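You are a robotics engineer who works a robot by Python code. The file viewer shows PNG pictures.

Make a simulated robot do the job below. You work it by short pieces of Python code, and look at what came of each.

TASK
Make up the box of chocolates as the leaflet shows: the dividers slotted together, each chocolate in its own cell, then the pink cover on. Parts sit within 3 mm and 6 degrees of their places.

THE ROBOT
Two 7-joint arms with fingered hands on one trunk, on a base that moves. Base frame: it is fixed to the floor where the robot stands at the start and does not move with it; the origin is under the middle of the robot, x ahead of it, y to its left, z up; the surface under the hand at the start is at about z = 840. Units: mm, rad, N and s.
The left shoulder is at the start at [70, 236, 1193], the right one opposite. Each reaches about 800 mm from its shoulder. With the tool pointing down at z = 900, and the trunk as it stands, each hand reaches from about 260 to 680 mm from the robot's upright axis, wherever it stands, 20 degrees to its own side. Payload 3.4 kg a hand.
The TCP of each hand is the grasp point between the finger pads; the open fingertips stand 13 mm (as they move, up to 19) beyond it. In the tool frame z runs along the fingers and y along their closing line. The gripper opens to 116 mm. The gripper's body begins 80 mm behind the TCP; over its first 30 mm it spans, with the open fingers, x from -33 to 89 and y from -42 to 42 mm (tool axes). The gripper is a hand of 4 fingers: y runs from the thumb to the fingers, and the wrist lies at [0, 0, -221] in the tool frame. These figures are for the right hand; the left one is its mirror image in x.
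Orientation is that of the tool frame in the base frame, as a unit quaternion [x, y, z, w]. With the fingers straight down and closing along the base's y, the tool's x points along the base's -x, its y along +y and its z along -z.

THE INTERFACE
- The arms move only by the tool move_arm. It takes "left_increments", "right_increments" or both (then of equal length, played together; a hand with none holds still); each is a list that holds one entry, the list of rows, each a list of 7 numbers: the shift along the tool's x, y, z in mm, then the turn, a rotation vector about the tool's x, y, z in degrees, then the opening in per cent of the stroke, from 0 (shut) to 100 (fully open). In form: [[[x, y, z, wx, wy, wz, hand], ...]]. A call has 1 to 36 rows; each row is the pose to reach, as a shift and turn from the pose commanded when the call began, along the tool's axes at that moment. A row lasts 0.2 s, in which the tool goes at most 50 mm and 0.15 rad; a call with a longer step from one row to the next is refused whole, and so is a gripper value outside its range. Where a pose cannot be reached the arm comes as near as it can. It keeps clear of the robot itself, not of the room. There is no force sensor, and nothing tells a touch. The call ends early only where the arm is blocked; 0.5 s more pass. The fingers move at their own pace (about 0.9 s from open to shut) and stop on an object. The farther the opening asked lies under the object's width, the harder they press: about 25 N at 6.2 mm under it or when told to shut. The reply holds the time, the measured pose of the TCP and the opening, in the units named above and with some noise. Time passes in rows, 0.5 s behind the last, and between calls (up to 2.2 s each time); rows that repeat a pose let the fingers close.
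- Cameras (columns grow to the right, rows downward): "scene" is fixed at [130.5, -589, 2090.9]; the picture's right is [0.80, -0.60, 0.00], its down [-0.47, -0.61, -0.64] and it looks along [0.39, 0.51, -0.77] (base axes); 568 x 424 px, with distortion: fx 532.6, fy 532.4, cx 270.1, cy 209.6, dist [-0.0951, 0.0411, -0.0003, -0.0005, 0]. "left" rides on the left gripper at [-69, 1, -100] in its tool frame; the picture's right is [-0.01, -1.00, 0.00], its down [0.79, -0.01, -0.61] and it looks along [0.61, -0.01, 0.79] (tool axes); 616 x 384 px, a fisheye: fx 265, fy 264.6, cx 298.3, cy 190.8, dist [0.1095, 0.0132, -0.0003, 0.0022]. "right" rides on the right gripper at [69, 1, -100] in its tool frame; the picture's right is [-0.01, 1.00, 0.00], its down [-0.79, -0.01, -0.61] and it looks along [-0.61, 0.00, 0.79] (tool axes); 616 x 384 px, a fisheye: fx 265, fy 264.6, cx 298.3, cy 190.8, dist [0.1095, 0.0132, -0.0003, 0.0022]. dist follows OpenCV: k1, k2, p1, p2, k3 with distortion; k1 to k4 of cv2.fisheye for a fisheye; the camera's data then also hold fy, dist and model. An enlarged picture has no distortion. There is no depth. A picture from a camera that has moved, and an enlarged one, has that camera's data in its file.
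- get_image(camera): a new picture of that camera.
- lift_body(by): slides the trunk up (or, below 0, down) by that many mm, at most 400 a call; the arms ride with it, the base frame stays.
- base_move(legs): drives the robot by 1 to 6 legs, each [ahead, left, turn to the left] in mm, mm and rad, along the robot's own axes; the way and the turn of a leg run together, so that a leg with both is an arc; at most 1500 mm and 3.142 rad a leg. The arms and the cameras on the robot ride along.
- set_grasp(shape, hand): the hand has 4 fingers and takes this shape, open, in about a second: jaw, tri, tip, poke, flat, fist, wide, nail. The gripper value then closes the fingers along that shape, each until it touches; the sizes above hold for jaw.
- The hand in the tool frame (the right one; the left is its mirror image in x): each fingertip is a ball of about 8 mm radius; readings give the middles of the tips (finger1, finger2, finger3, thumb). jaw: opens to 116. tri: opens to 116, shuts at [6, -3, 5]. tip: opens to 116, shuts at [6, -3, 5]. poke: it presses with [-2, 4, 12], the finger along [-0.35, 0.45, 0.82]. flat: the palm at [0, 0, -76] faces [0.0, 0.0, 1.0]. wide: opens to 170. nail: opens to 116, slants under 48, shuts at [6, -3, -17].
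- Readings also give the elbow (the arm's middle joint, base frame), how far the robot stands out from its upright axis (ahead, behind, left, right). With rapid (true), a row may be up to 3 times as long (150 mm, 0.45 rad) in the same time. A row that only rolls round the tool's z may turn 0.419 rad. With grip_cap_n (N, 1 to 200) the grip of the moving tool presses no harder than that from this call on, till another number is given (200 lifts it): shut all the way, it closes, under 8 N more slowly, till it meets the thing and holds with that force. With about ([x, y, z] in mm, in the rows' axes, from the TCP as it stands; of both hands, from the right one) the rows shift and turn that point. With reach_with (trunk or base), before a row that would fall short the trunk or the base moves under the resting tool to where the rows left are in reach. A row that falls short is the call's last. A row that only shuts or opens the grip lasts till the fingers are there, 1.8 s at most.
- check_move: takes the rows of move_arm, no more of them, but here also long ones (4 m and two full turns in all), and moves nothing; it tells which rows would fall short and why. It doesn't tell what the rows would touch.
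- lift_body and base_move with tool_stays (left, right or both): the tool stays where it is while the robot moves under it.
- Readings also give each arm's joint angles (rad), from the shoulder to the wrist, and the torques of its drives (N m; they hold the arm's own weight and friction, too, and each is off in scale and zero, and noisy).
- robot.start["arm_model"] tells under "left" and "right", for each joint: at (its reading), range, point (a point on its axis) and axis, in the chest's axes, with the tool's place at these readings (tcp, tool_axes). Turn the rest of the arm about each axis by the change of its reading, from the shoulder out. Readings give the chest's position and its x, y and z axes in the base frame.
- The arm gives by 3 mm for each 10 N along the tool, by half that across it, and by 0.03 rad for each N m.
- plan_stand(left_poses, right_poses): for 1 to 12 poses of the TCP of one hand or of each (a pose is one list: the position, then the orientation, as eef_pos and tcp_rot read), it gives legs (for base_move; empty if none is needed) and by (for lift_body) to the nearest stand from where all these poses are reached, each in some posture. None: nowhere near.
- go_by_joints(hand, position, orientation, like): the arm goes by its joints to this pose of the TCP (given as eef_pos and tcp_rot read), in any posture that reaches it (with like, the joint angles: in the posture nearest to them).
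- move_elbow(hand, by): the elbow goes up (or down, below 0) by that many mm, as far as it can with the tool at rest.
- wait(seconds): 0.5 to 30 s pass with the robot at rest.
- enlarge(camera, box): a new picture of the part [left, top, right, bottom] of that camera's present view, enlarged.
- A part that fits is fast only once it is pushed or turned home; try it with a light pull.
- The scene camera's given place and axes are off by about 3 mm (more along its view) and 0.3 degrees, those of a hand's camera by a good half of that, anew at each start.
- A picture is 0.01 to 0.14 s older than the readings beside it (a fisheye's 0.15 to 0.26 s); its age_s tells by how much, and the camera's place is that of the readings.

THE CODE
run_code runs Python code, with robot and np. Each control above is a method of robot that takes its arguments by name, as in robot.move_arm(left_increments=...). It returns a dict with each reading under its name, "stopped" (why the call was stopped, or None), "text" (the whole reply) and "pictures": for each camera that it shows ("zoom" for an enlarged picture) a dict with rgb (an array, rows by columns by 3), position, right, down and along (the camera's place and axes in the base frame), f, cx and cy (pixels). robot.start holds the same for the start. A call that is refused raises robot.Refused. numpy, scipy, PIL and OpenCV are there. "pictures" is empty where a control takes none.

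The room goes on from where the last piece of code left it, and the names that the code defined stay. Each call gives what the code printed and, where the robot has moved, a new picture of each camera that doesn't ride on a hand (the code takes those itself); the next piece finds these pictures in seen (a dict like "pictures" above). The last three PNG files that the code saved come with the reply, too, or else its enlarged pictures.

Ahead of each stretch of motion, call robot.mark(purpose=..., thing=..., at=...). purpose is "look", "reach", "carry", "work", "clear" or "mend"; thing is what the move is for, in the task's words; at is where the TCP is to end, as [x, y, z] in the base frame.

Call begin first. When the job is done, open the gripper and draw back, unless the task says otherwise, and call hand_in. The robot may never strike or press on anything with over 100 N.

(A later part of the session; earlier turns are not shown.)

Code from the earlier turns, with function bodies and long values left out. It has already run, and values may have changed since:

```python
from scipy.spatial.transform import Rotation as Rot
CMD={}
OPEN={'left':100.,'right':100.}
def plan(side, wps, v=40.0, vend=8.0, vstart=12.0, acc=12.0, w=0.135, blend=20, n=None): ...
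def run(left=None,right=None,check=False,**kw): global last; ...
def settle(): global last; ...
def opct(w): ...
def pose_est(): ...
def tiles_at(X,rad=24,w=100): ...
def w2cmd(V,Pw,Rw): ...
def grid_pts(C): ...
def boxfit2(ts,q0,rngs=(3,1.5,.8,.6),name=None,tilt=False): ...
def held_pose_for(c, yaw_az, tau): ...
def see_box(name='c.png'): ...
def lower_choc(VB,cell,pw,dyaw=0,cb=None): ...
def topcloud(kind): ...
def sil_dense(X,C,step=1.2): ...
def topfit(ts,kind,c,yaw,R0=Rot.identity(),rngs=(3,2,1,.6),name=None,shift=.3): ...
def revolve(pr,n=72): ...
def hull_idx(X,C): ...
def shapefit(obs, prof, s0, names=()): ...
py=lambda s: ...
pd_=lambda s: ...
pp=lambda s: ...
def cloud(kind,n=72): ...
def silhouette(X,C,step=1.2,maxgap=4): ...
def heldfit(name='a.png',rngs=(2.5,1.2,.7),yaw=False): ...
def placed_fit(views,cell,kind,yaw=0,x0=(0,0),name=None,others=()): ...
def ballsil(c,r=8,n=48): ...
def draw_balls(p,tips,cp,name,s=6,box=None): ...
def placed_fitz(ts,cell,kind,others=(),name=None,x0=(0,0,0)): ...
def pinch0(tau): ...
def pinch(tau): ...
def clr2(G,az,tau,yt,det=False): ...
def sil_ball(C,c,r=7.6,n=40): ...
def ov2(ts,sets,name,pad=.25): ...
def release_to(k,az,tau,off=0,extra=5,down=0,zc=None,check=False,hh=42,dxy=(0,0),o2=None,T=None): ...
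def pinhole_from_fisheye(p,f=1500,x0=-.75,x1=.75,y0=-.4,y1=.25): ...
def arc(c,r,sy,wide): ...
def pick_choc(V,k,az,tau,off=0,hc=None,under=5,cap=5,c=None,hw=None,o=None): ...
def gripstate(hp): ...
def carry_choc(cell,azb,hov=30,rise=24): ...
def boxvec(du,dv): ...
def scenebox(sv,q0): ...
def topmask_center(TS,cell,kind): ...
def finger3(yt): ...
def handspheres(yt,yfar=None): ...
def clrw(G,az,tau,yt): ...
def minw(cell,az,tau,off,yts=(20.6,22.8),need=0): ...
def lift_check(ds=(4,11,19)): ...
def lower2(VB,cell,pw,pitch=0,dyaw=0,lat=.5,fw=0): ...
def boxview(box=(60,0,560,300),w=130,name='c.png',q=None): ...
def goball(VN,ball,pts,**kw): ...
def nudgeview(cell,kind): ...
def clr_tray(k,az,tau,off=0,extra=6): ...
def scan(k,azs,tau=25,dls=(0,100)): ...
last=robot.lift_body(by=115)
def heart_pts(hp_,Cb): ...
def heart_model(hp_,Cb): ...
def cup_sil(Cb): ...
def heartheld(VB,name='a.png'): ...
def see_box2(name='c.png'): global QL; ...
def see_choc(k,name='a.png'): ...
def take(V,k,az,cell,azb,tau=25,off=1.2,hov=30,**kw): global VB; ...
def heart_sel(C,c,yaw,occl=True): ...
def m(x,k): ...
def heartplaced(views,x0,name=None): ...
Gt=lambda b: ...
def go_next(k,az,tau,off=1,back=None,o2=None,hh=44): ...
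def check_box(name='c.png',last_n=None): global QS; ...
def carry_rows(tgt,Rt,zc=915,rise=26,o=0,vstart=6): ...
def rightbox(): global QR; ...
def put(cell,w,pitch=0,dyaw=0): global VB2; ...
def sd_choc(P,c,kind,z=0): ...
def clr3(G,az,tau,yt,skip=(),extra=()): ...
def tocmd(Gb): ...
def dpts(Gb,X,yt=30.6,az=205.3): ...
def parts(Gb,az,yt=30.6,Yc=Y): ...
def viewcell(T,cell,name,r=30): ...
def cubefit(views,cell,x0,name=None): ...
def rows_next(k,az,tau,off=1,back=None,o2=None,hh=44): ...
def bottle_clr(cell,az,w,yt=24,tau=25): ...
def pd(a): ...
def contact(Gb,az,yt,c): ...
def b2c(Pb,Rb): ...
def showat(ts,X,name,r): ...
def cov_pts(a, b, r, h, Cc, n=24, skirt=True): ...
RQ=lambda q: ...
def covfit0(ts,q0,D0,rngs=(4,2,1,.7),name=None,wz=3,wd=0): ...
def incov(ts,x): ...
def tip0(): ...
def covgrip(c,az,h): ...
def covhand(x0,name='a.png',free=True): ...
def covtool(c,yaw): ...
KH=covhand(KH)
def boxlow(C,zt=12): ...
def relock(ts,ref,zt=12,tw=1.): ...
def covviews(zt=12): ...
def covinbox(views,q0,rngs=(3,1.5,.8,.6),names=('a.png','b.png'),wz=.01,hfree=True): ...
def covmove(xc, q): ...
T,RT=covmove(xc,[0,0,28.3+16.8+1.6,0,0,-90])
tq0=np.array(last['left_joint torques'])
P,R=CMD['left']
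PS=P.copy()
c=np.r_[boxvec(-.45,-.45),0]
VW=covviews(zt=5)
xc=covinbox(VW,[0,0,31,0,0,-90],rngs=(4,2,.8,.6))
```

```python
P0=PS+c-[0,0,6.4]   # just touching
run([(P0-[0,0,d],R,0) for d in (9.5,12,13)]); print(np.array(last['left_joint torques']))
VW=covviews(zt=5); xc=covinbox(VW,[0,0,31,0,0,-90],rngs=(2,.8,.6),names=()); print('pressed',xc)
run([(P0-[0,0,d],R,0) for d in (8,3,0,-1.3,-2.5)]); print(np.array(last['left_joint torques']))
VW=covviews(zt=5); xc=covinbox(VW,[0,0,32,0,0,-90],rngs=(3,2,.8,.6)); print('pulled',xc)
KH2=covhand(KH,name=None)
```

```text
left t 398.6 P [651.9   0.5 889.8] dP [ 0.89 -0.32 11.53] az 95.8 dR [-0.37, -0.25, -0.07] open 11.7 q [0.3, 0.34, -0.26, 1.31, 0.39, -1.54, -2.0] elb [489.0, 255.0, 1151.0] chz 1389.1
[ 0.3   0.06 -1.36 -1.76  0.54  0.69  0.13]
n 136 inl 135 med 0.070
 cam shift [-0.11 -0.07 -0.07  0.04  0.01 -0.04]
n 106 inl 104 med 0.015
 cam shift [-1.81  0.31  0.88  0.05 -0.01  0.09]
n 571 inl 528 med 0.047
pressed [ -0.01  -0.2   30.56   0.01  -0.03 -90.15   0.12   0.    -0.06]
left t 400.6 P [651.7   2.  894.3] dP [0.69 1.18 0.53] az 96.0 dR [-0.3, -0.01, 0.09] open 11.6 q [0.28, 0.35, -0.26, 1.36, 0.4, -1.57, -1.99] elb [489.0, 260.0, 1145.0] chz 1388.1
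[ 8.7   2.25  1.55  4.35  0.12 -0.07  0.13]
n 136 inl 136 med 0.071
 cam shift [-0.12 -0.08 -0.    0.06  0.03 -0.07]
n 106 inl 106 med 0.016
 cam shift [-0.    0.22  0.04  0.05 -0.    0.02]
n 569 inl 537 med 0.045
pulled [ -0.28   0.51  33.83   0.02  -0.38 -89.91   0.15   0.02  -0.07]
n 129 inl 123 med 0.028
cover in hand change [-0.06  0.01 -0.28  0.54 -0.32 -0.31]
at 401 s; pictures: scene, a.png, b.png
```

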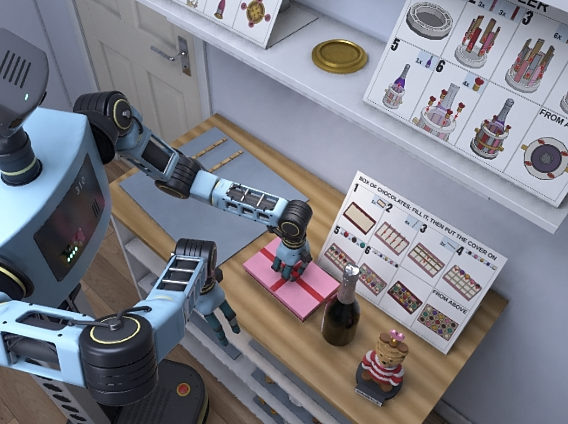

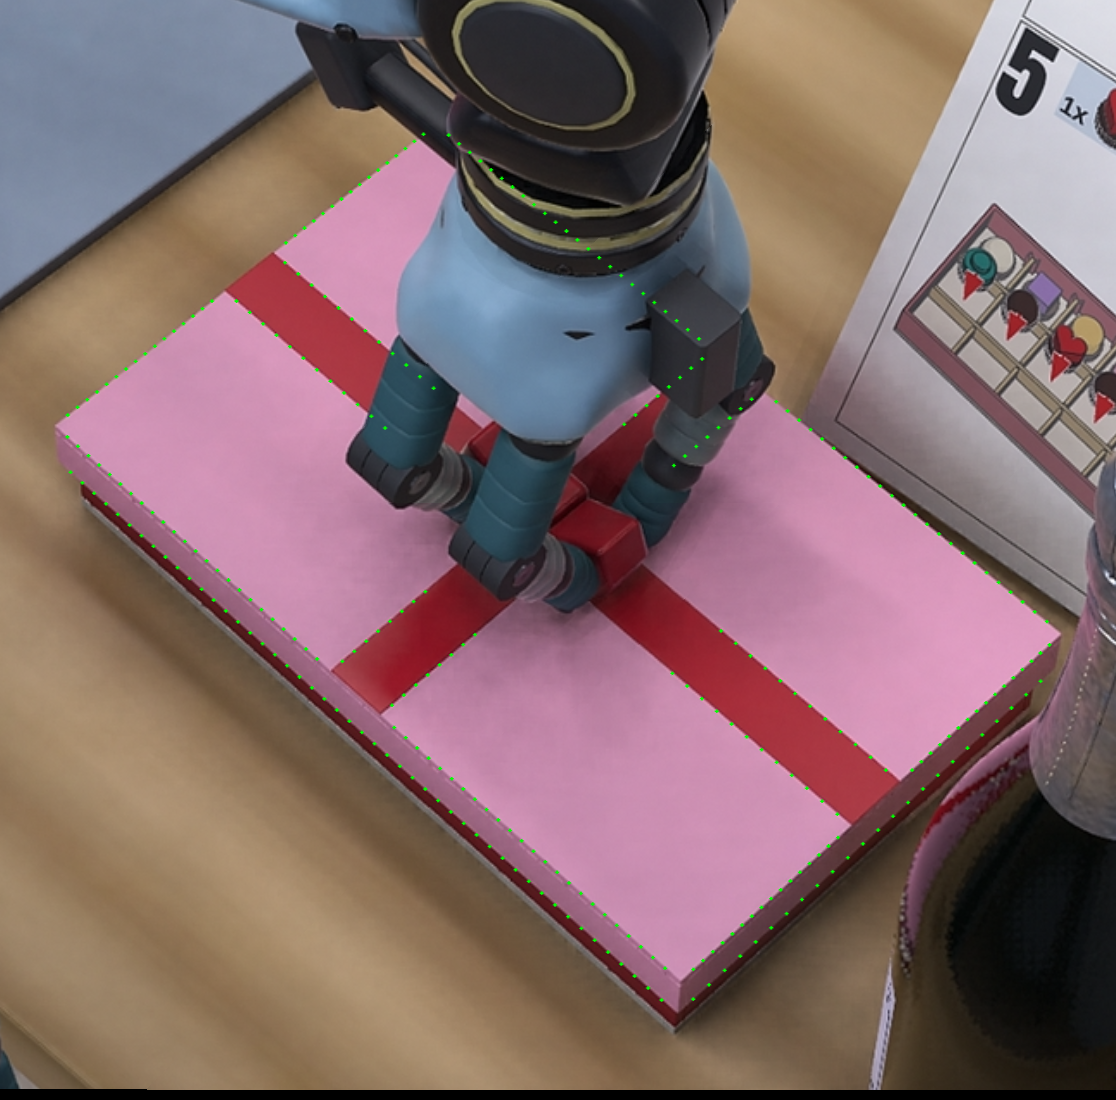

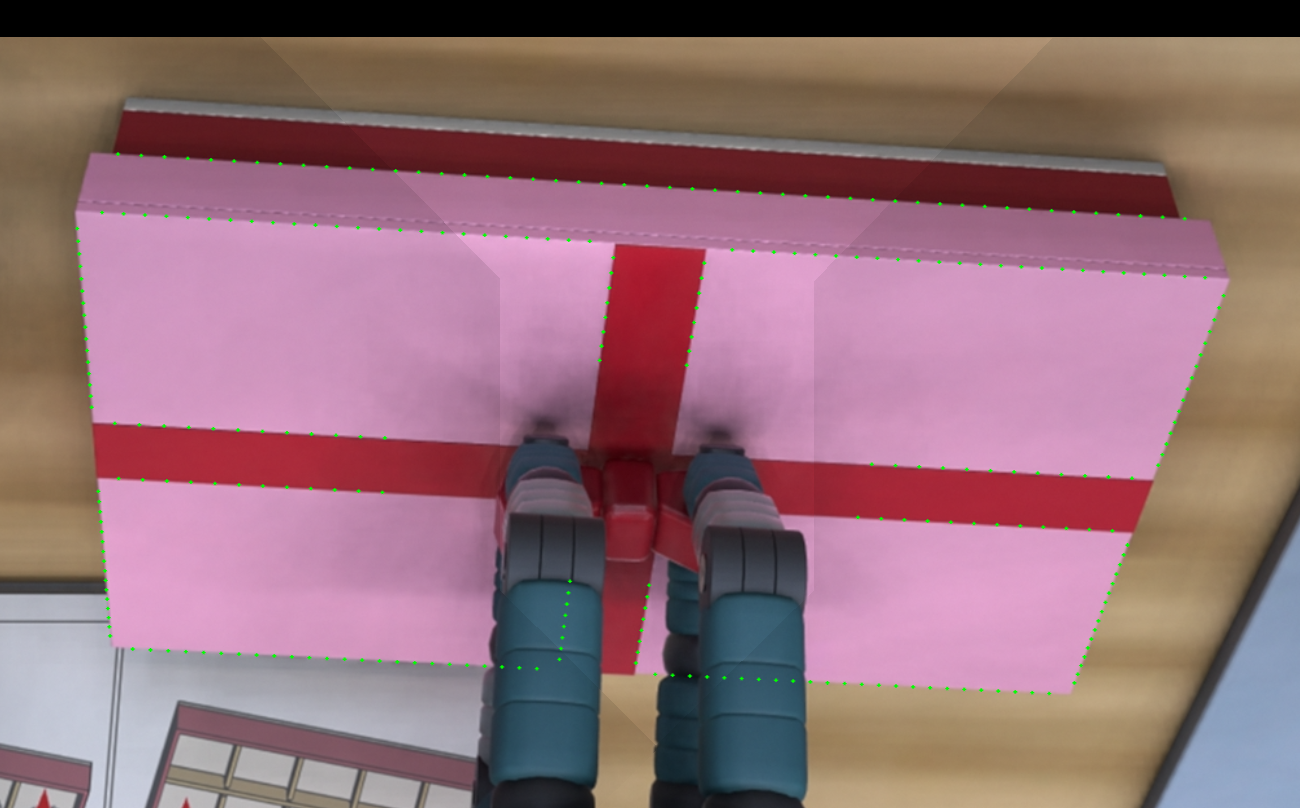

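```python
robot.mark(purpose='mend',thing='pink cover',at=(P0+[0,0,16.5]).tolist())
c2=np.r_[boxvec(.15,-.3),0]; P1=P0+c2
run([(P1+[0,0,d],R,0) for d in (6,11,15,16.5)])
VW=covviews(); xc=covinbox(VW,[0,0,47.5,0,0,-90],rngs=(3,2,.8,.6),names=()); print('clear',xc)
```

```text
left t 401.8 P [652.3   0.6 907.6] dP [ 1.11  0.06 -0.17] az 96.0 dR [-0.3, -0.01, 0.09] open 11.6 q [0.28, 0.36, -0.25, 1.4, 0.41, -1.61, -1.98] elb [492.0, 263.0, 1151.0] chz 1388.1
n 136 inl 136 med 0.068
 cam shift [-0.14 -0.07 -0.08  0.06  0.02 -0.06]
n 106 inl 106 med 0.016
 cam shift [ 0.    0.19 -0.03  0.05  0.    0.01]
n 583 inl 541 med 0.056
clear [  0.4   -0.2   46.34   0.01  -0.43 -89.85   0.2    0.08  -0.07]
at 402 s; pictures: scene, 2581_zoom.png, 2582_zoom.png, 2583_zoom.png
```

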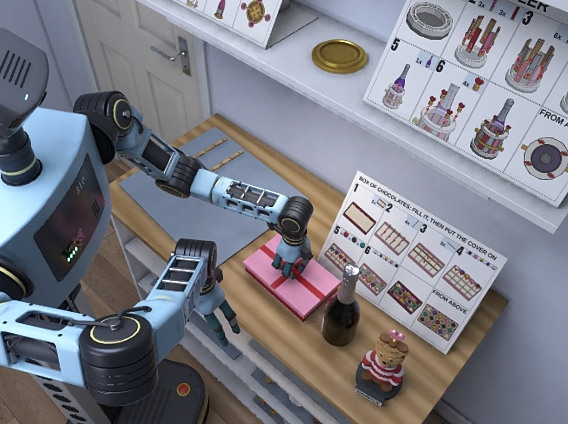

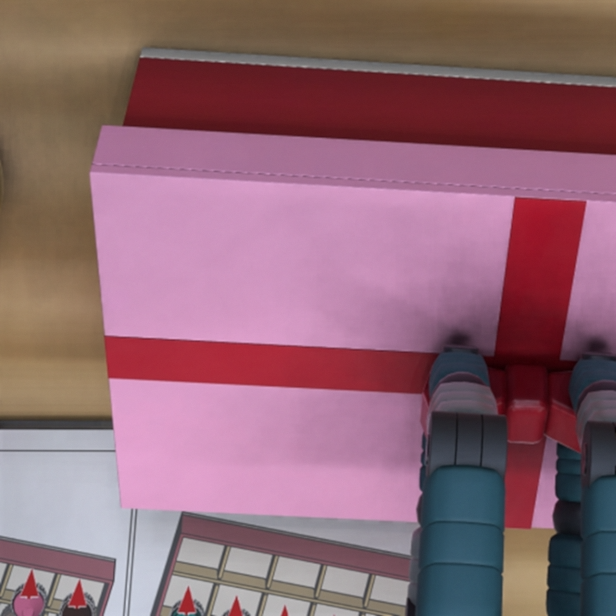

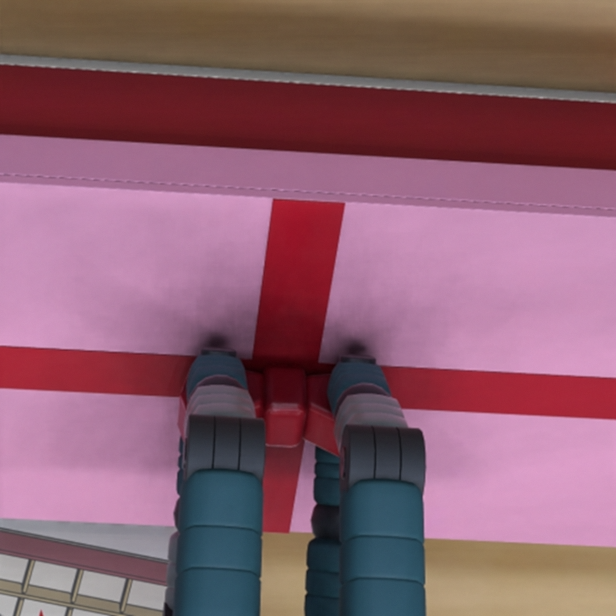

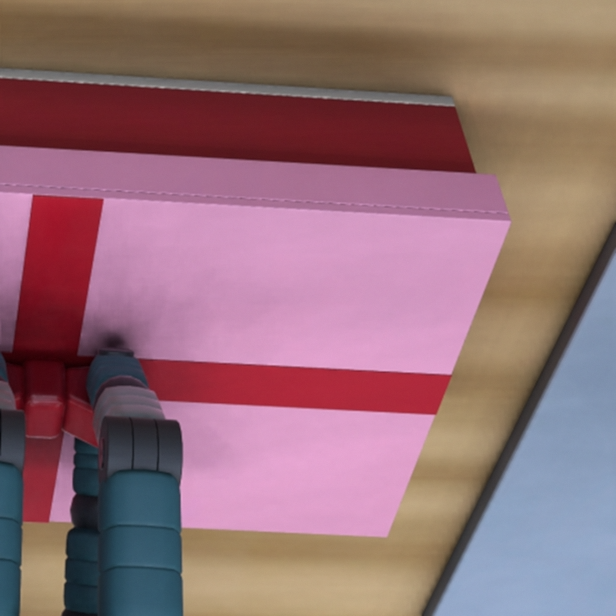

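```python
P1=P1+np.r_[boxvec(-.3,.1),0]
robot.mark(purpose='work',thing='pink cover',at=P1.tolist())
run([(P1+[0,0,d],R,0) for d in (15,12.5,9,5,1.5,-1.5,-4.5)])
VW=covviews(zt=5); xc=covinbox(VW,[0,0,31,0,0,-90],rngs=(3,2,.8,.6),names=()); print('seated',xc)
if xc[2]<31.5 and np.hypot(*xc[:2])<1.2:
    run([(P1-[0,0,d],R,0) for d in (9,13.5,17.5,20.5,22)]); print(np.array(last['left_joint torques']),last['left_fingertips'])
    VW=covviews(zt=5); xc=covinbox(VW,[0,0,31,0,0,-90],rngs=(2,.8,.6)); print('pressed',xc)
```

```text
left t 403.5 P [650.6   0.2 890.6] dP [-0.28 -0.41  3.83] az 95.8 dR [-0.38, -0.09, -0.07] open 11.6 q [0.29, 0.35, -0.26, 1.34, 0.4, -1.55, -1.99] elb [490.0, 258.0, 1149.0] chz 1388.2
n 136 inl 134 med 0.076
 cam shift [-0.07  0.02 -0.77  0.08  0.02 -0.09]
n 106 inl 106 med 0.017
 cam shift [-0.06  0.26  0.17  0.09 -0.01  0.03]
n 569 inl 552 med 0.054
seated [ -0.59  -0.48  30.95   0.05  -0.1  -90.02   0.14  -0.01  -0.06]
left t 404.6 P [650.    0.4 889.6] dP [-0.88 -0.21 20.33] az 95.9 dR [-0.93, -0.52, 0.0] open 13.0 q [0.3, 0.34, -0.27, 1.3, 0.4, -1.52, -2.0] elb [493.0, 253.0, 1148.0] chz 1389.9
[-7.7  -2.6  -4.63 -6.96  0.96  0.45  0.13] [[-19.4, 14.2, 4.5], [18.8, 13.0, 3.8], [18.8, -11.4, 4.1], [-18.6, -11.5, 2.8]]
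n 136 inl 129 med 0.064
 cam shift [ 0.03 -0.01 -8.42  0.18 -0.11 -0.08]
n 106 inl 102 med 0.015
 cam shift [-2.04  0.13  1.18  0.21 -0.01  0.19]
n 567 inl 499 med 0.066
pressed [ -1.    -0.79  30.64   0.25   0.03 -89.92   0.05  -0.22  -0.09]
at 405 s; pictures: scene, a.png, b.png
```

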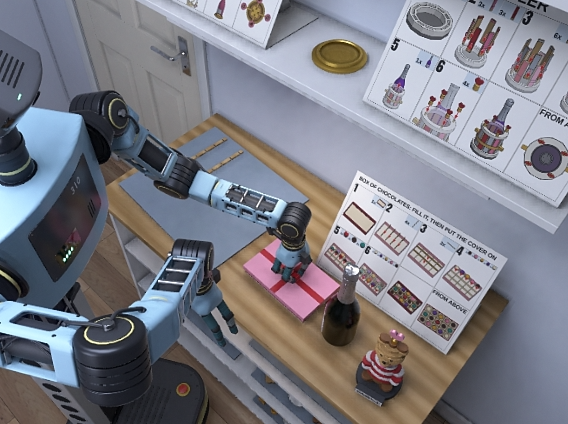

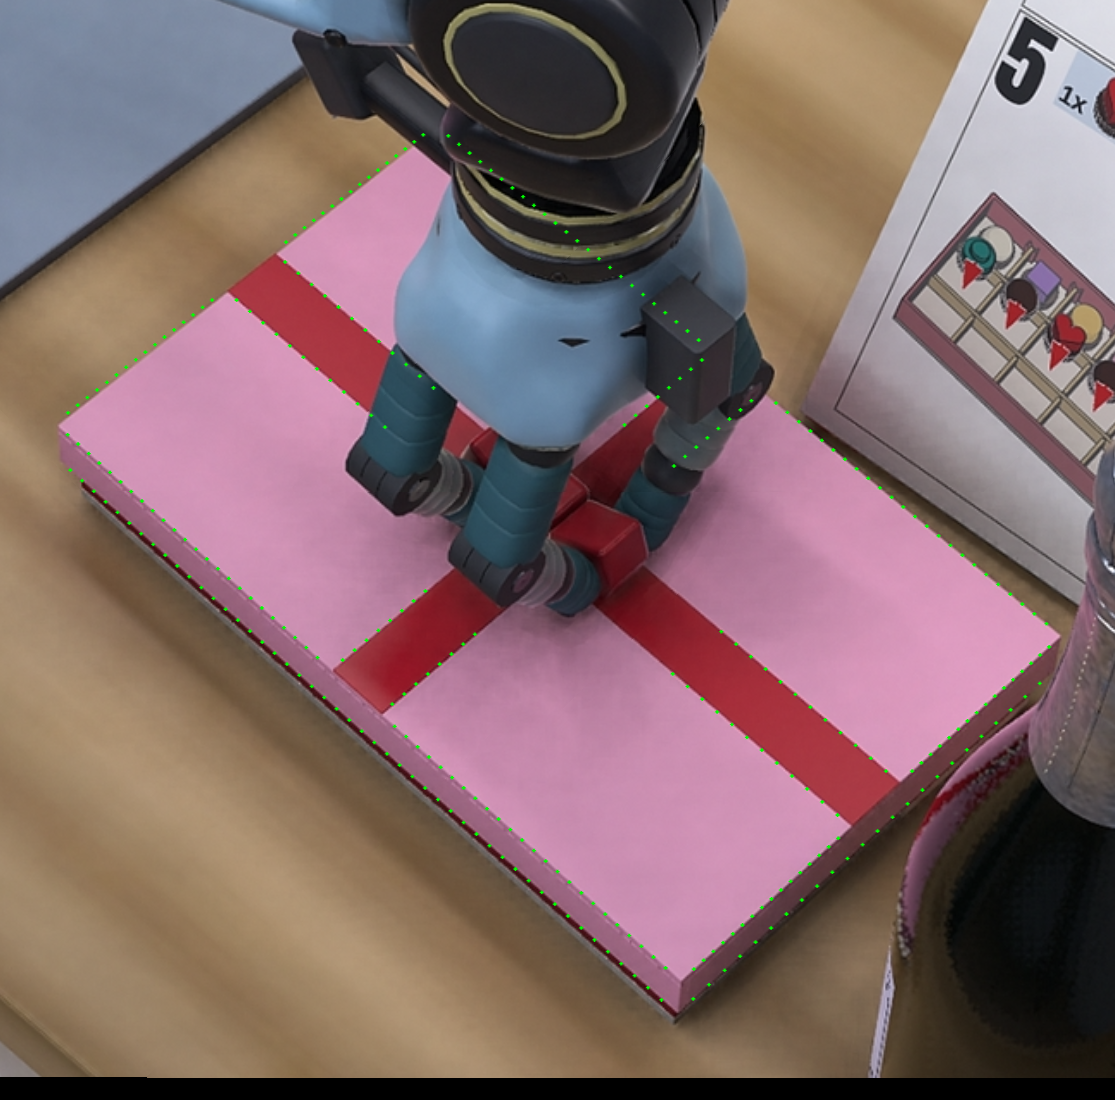

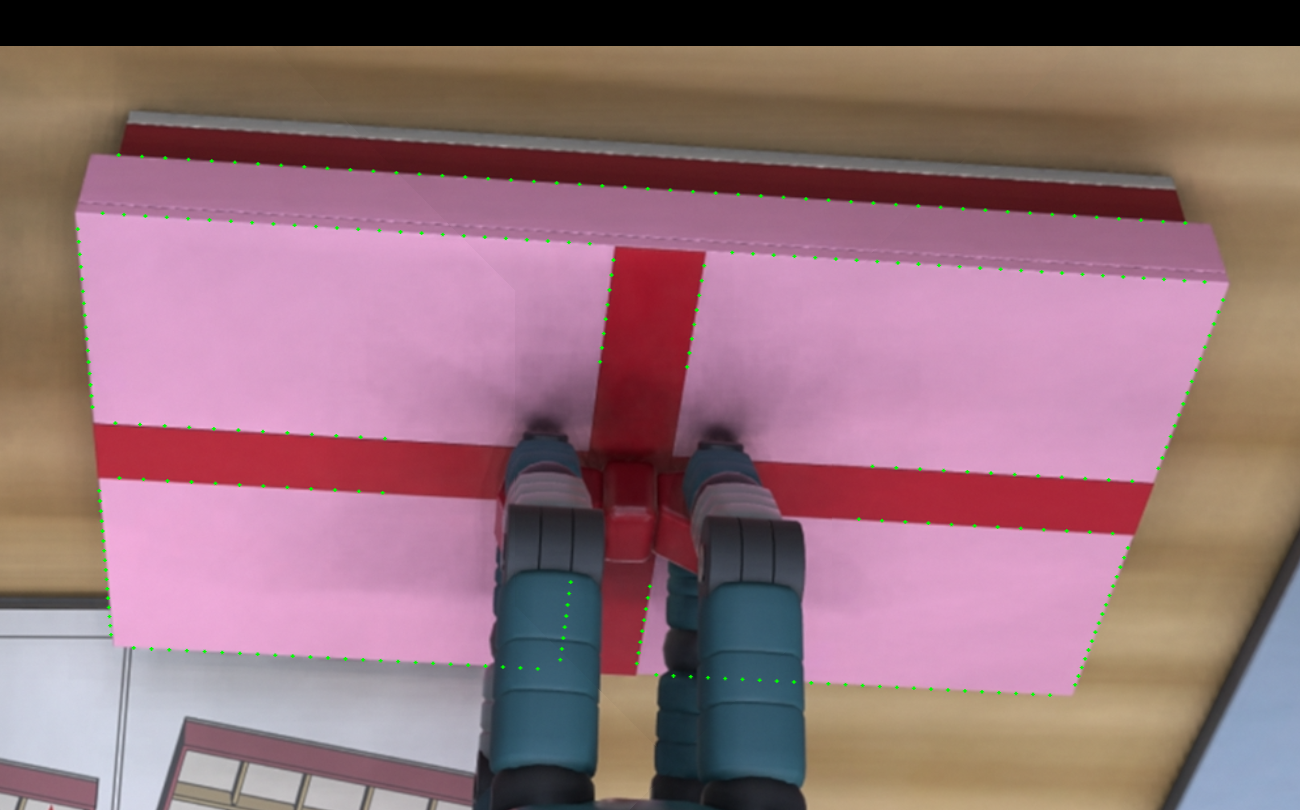

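```python
run([(P1-[0,0,d],R,0) for d in (17,11,5,1,-.8,-2)]); print(np.array(last['left_joint torques']))
VW=covviews(zt=5); xc=covinbox(VW,[0,0,32,0,0,-90],rngs=(3,2,.8,.6)); print('pulled',xc)
KH2=covhand(KH,name=None)
```

```text
left t 406.1 P [651.4   0.4 893.9] dP [ 0.52 -0.21  0.63] az 95.9 dR [-0.3, -0.01, 0.0] open 12.5 q [0.28, 0.35, -0.26, 1.36, 0.41, -1.56, -1.98] elb [491.0, 262.0, 1143.0] chz 1387.7
[ 8.15  3.15  1.59  4.16  0.13 -0.37  0.08]
n 136 inl 134 med 0.064
 cam shift [-0.04  0.12 -0.38  0.1   0.03 -0.13]
n 106 inl 105 med 0.015
 cam shift [ 0.48  0.07  0.02  0.13 -0.04 -0.02]
n 567 inl 425 med 0.067
pulled [ -0.08   0.93  32.52   0.    -0.73 -90.15   0.21  -0.04  -0.12]
n 130 inl 122 med 0.031
cover in hand change [-0.11 -0.01 -0.6   0.74 -0.5  -0.34]
at 406 s; pictures: scene, a.png, b.png
```

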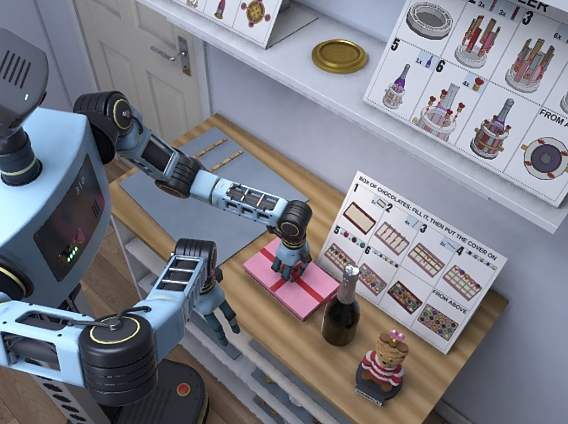

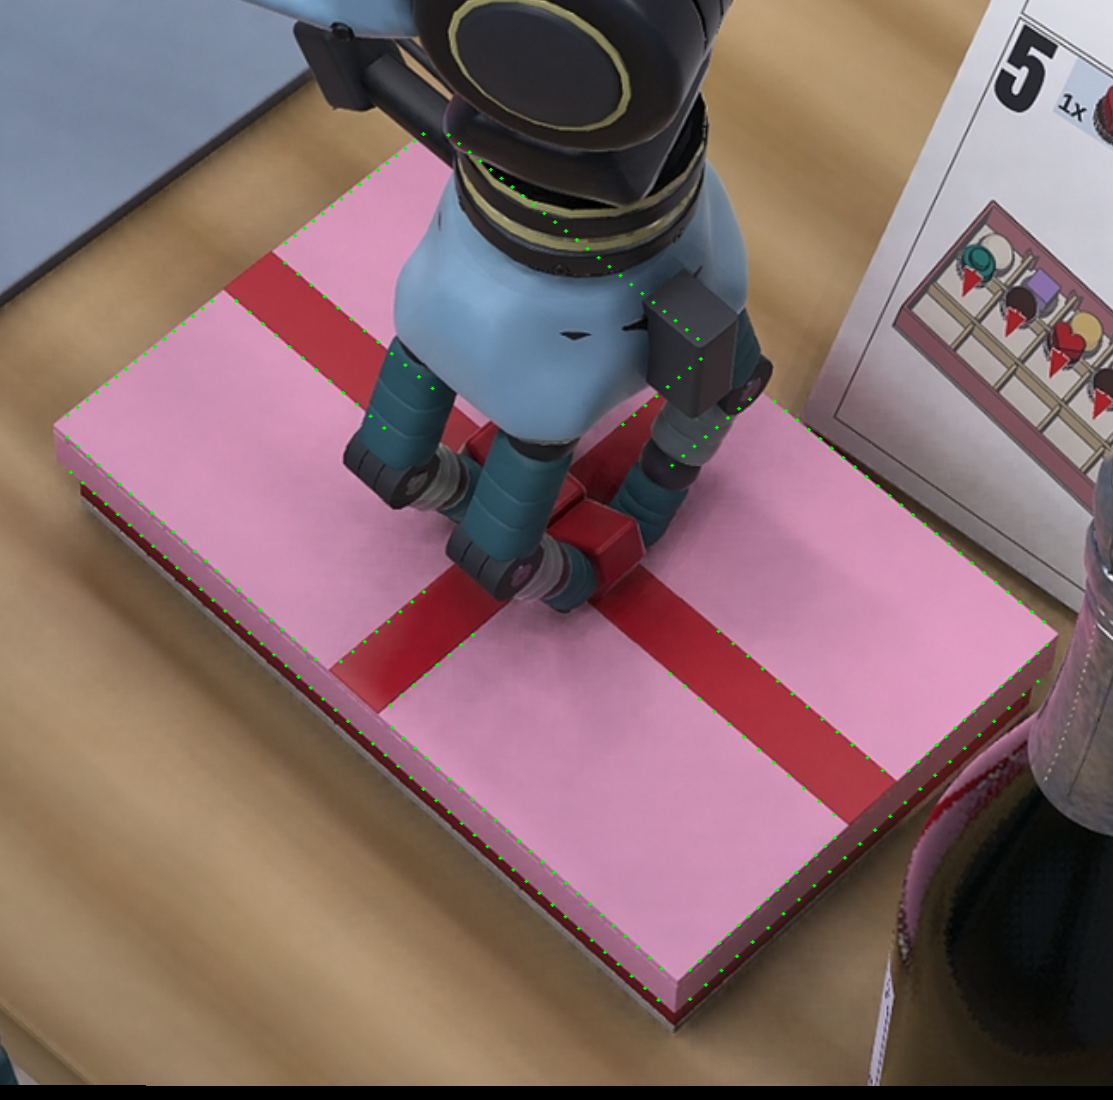

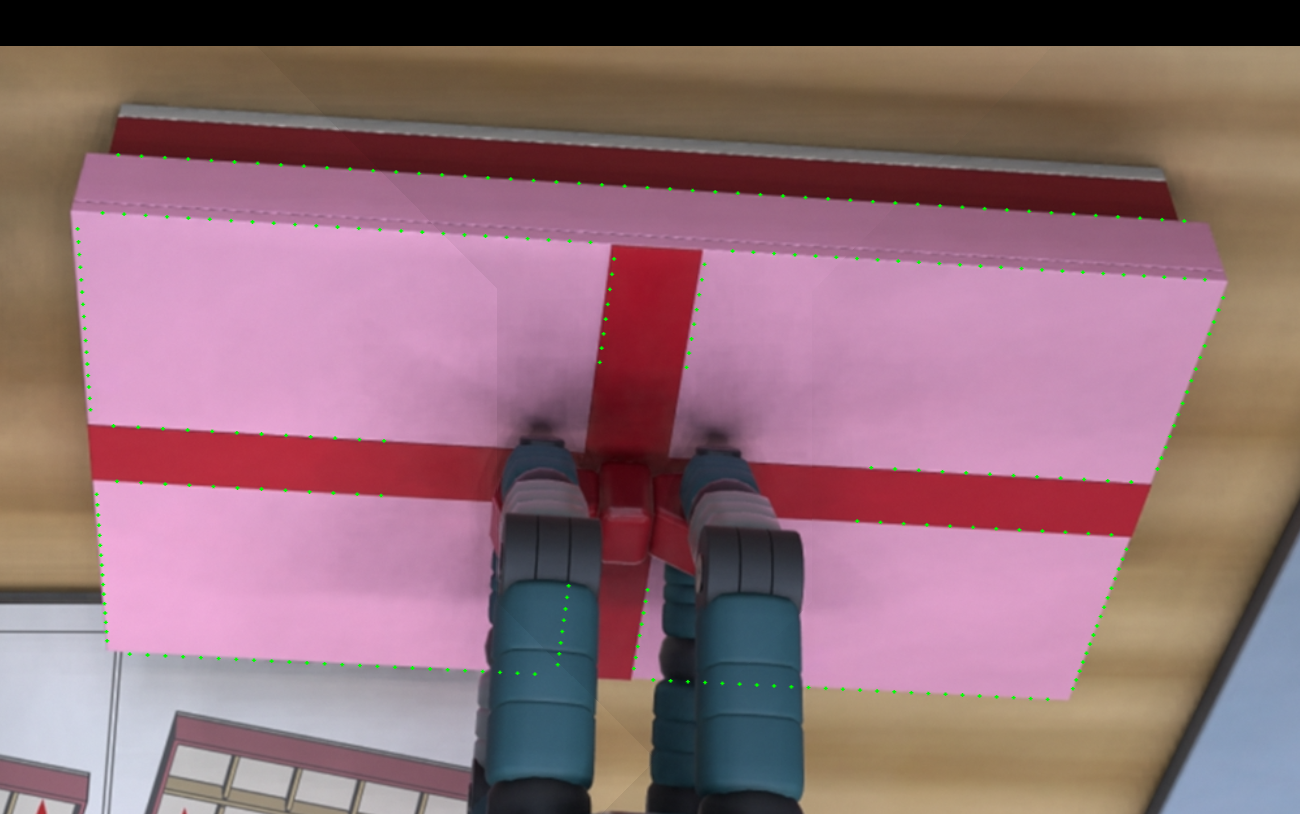

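```python
P2=P1+np.r_[boxvec(.2,-.3),0]
robot.mark(purpose='work',thing='pink cover',at=P2.tolist())
run([(P2-[0,0,d],R,0) for d in (0,3,6,8)])
VW=covviews(zt=5); xc=covinbox(VW,[0,0,31,0,0,-90],rngs=(3,2,.8,.6),names=()); print('seated',xc)
if xc[2]<31.4 and np.hypot(*xc[:2])<1.5:
    o=opct(36); E=np.array([500.,170.,1020.])
    robot.mark(purpose='clear',thing='pink cover',at=E.tolist())
    keep=CMD['left'],OPEN['left']; CMD['left']=(P2-[0,0,.5],R); OPEN['left']=o
    up=plan('left',[(P2+[0,0,45],R,o),(P2+[-25,25,80],R,opct(60)),(E,Rot.from_euler('z',30,degrees=True)*R,100)],vstart=7,vend=6,blend=18)
    CMD['left'],OPEN['left']=keep
    rows=[(P2-[0,0,4],R,0),(P2-[0,0,.5],R,0),(P2-[0,0,.5],R,o)]+up
    run([(r[0],r[1],o) for r in rows],check=True); run(rows); settle()
    VW=covviews(zt=5); xc=covinbox(VW,[0,0,31,0,0,-90],rngs=(3,2,.8,.6)); print('final',xc)
```

```text
left t 407.3 P [650.7  -1.  890.1] dP [-0.42 -1.33  6.83] az 96.0 dR [-0.46, -0.01, 0.09] open 12.5 q [0.29, 0.35, -0.27, 1.32, 0.41, -1.54, -1.99] elb [494.0, 259.0, 1147.0] chz 1389.0
n 136 inl 131 med 0.068
 cam shift [-0.05 -0.02 -2.47  0.14  0.   -0.12]
n 106 inl 105 med 0.016
 cam shift [-0.54  0.16  0.71  0.19  0.    0.08]
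n 571 inl 544 med 0.054
seated [ -0.45  -0.01  30.75   0.12  -0.02 -89.92   0.13  -0.03  -0.03]
left hand would fall short: row 14 (row 14: joint 4 at its end (1 is at the shoulder); short by 4.0 mm and 0.0 rad; the last pose is in reach with the trunk moved by -300.0 mm; with reach_with the robot looks for a place from which the rows are in reach)
left fingertips at the last pose, as now bent (base frame): [[477.0, 177.0, 1016.0], [499.0, 147.0, 1016.0], [520.0, 162.0, 1016.0], [497.0, 192.0, 1017.0]]
left t 411.3 P [ 503.1  167.3 1018.1] dP [ 3.1 -2.7 -1.9] az 125.5 dR [-0.19, 0.24, -0.42] open 115.7 q [-0.57, 0.62, 0.07, 2.52, 0.59, -1.83, -1.16] elb [426.0, 459.0, 1189.0] chz 1386.4
n 136 inl 132 med 0.070
 cam shift [-0.07  0.06 -0.5   0.12  0.04 -0.13]
n 106 inl 105 med 0.015
 cam shift [ 0.53  0.39 -0.28  0.17 -0.    0.02]
n 609 inl 587 med 0.060
final [ -0.31  -0.14  31.1    0.12  -0.09 -89.9    0.2   -0.03  -0.07]
at 412 s; pictures: scene, a.png, b.png
```

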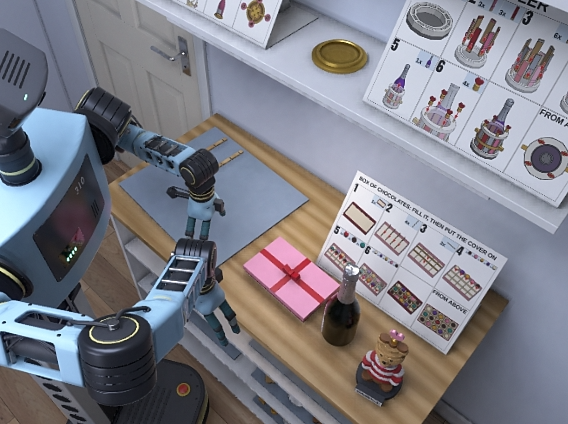

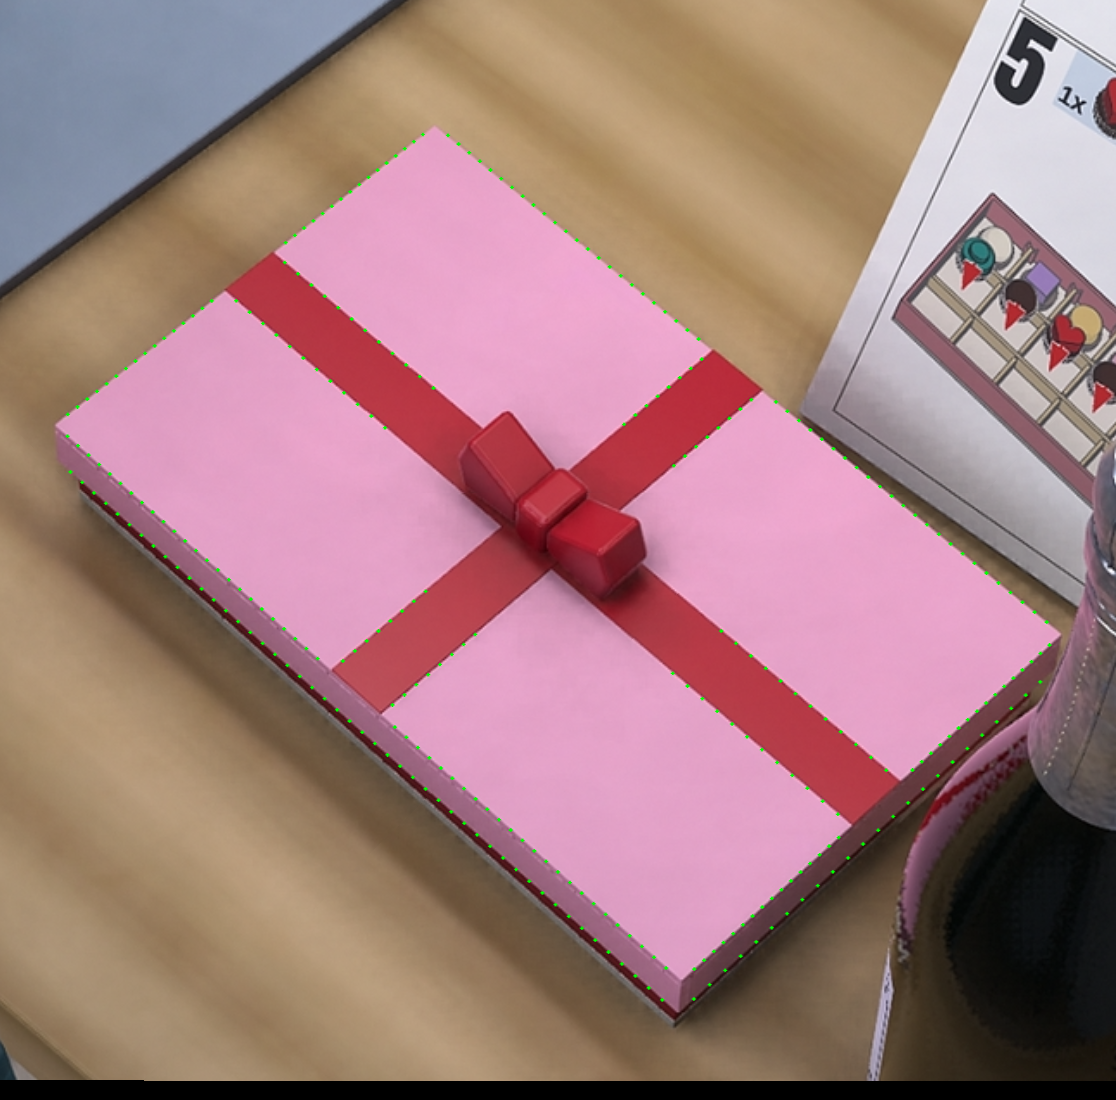

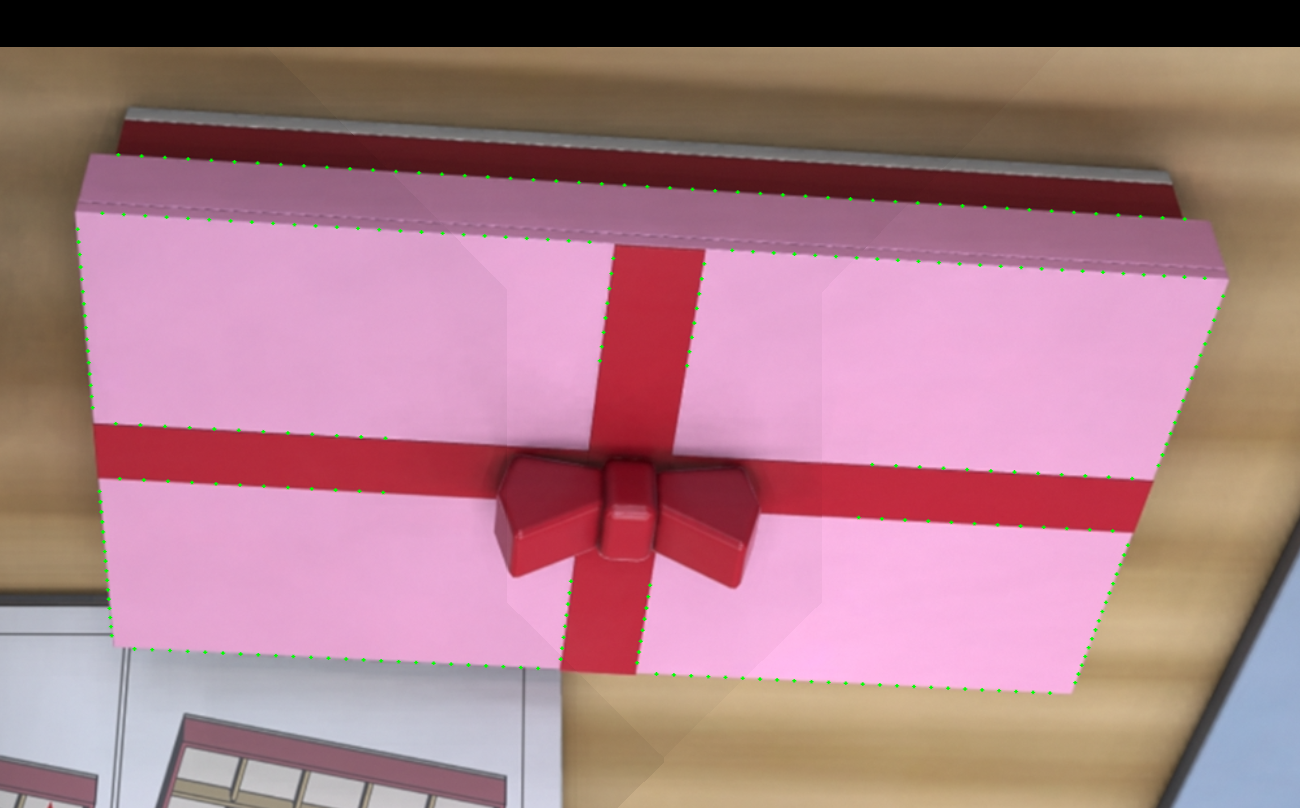

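Request:
hand_in()

```text
Handed in.
```

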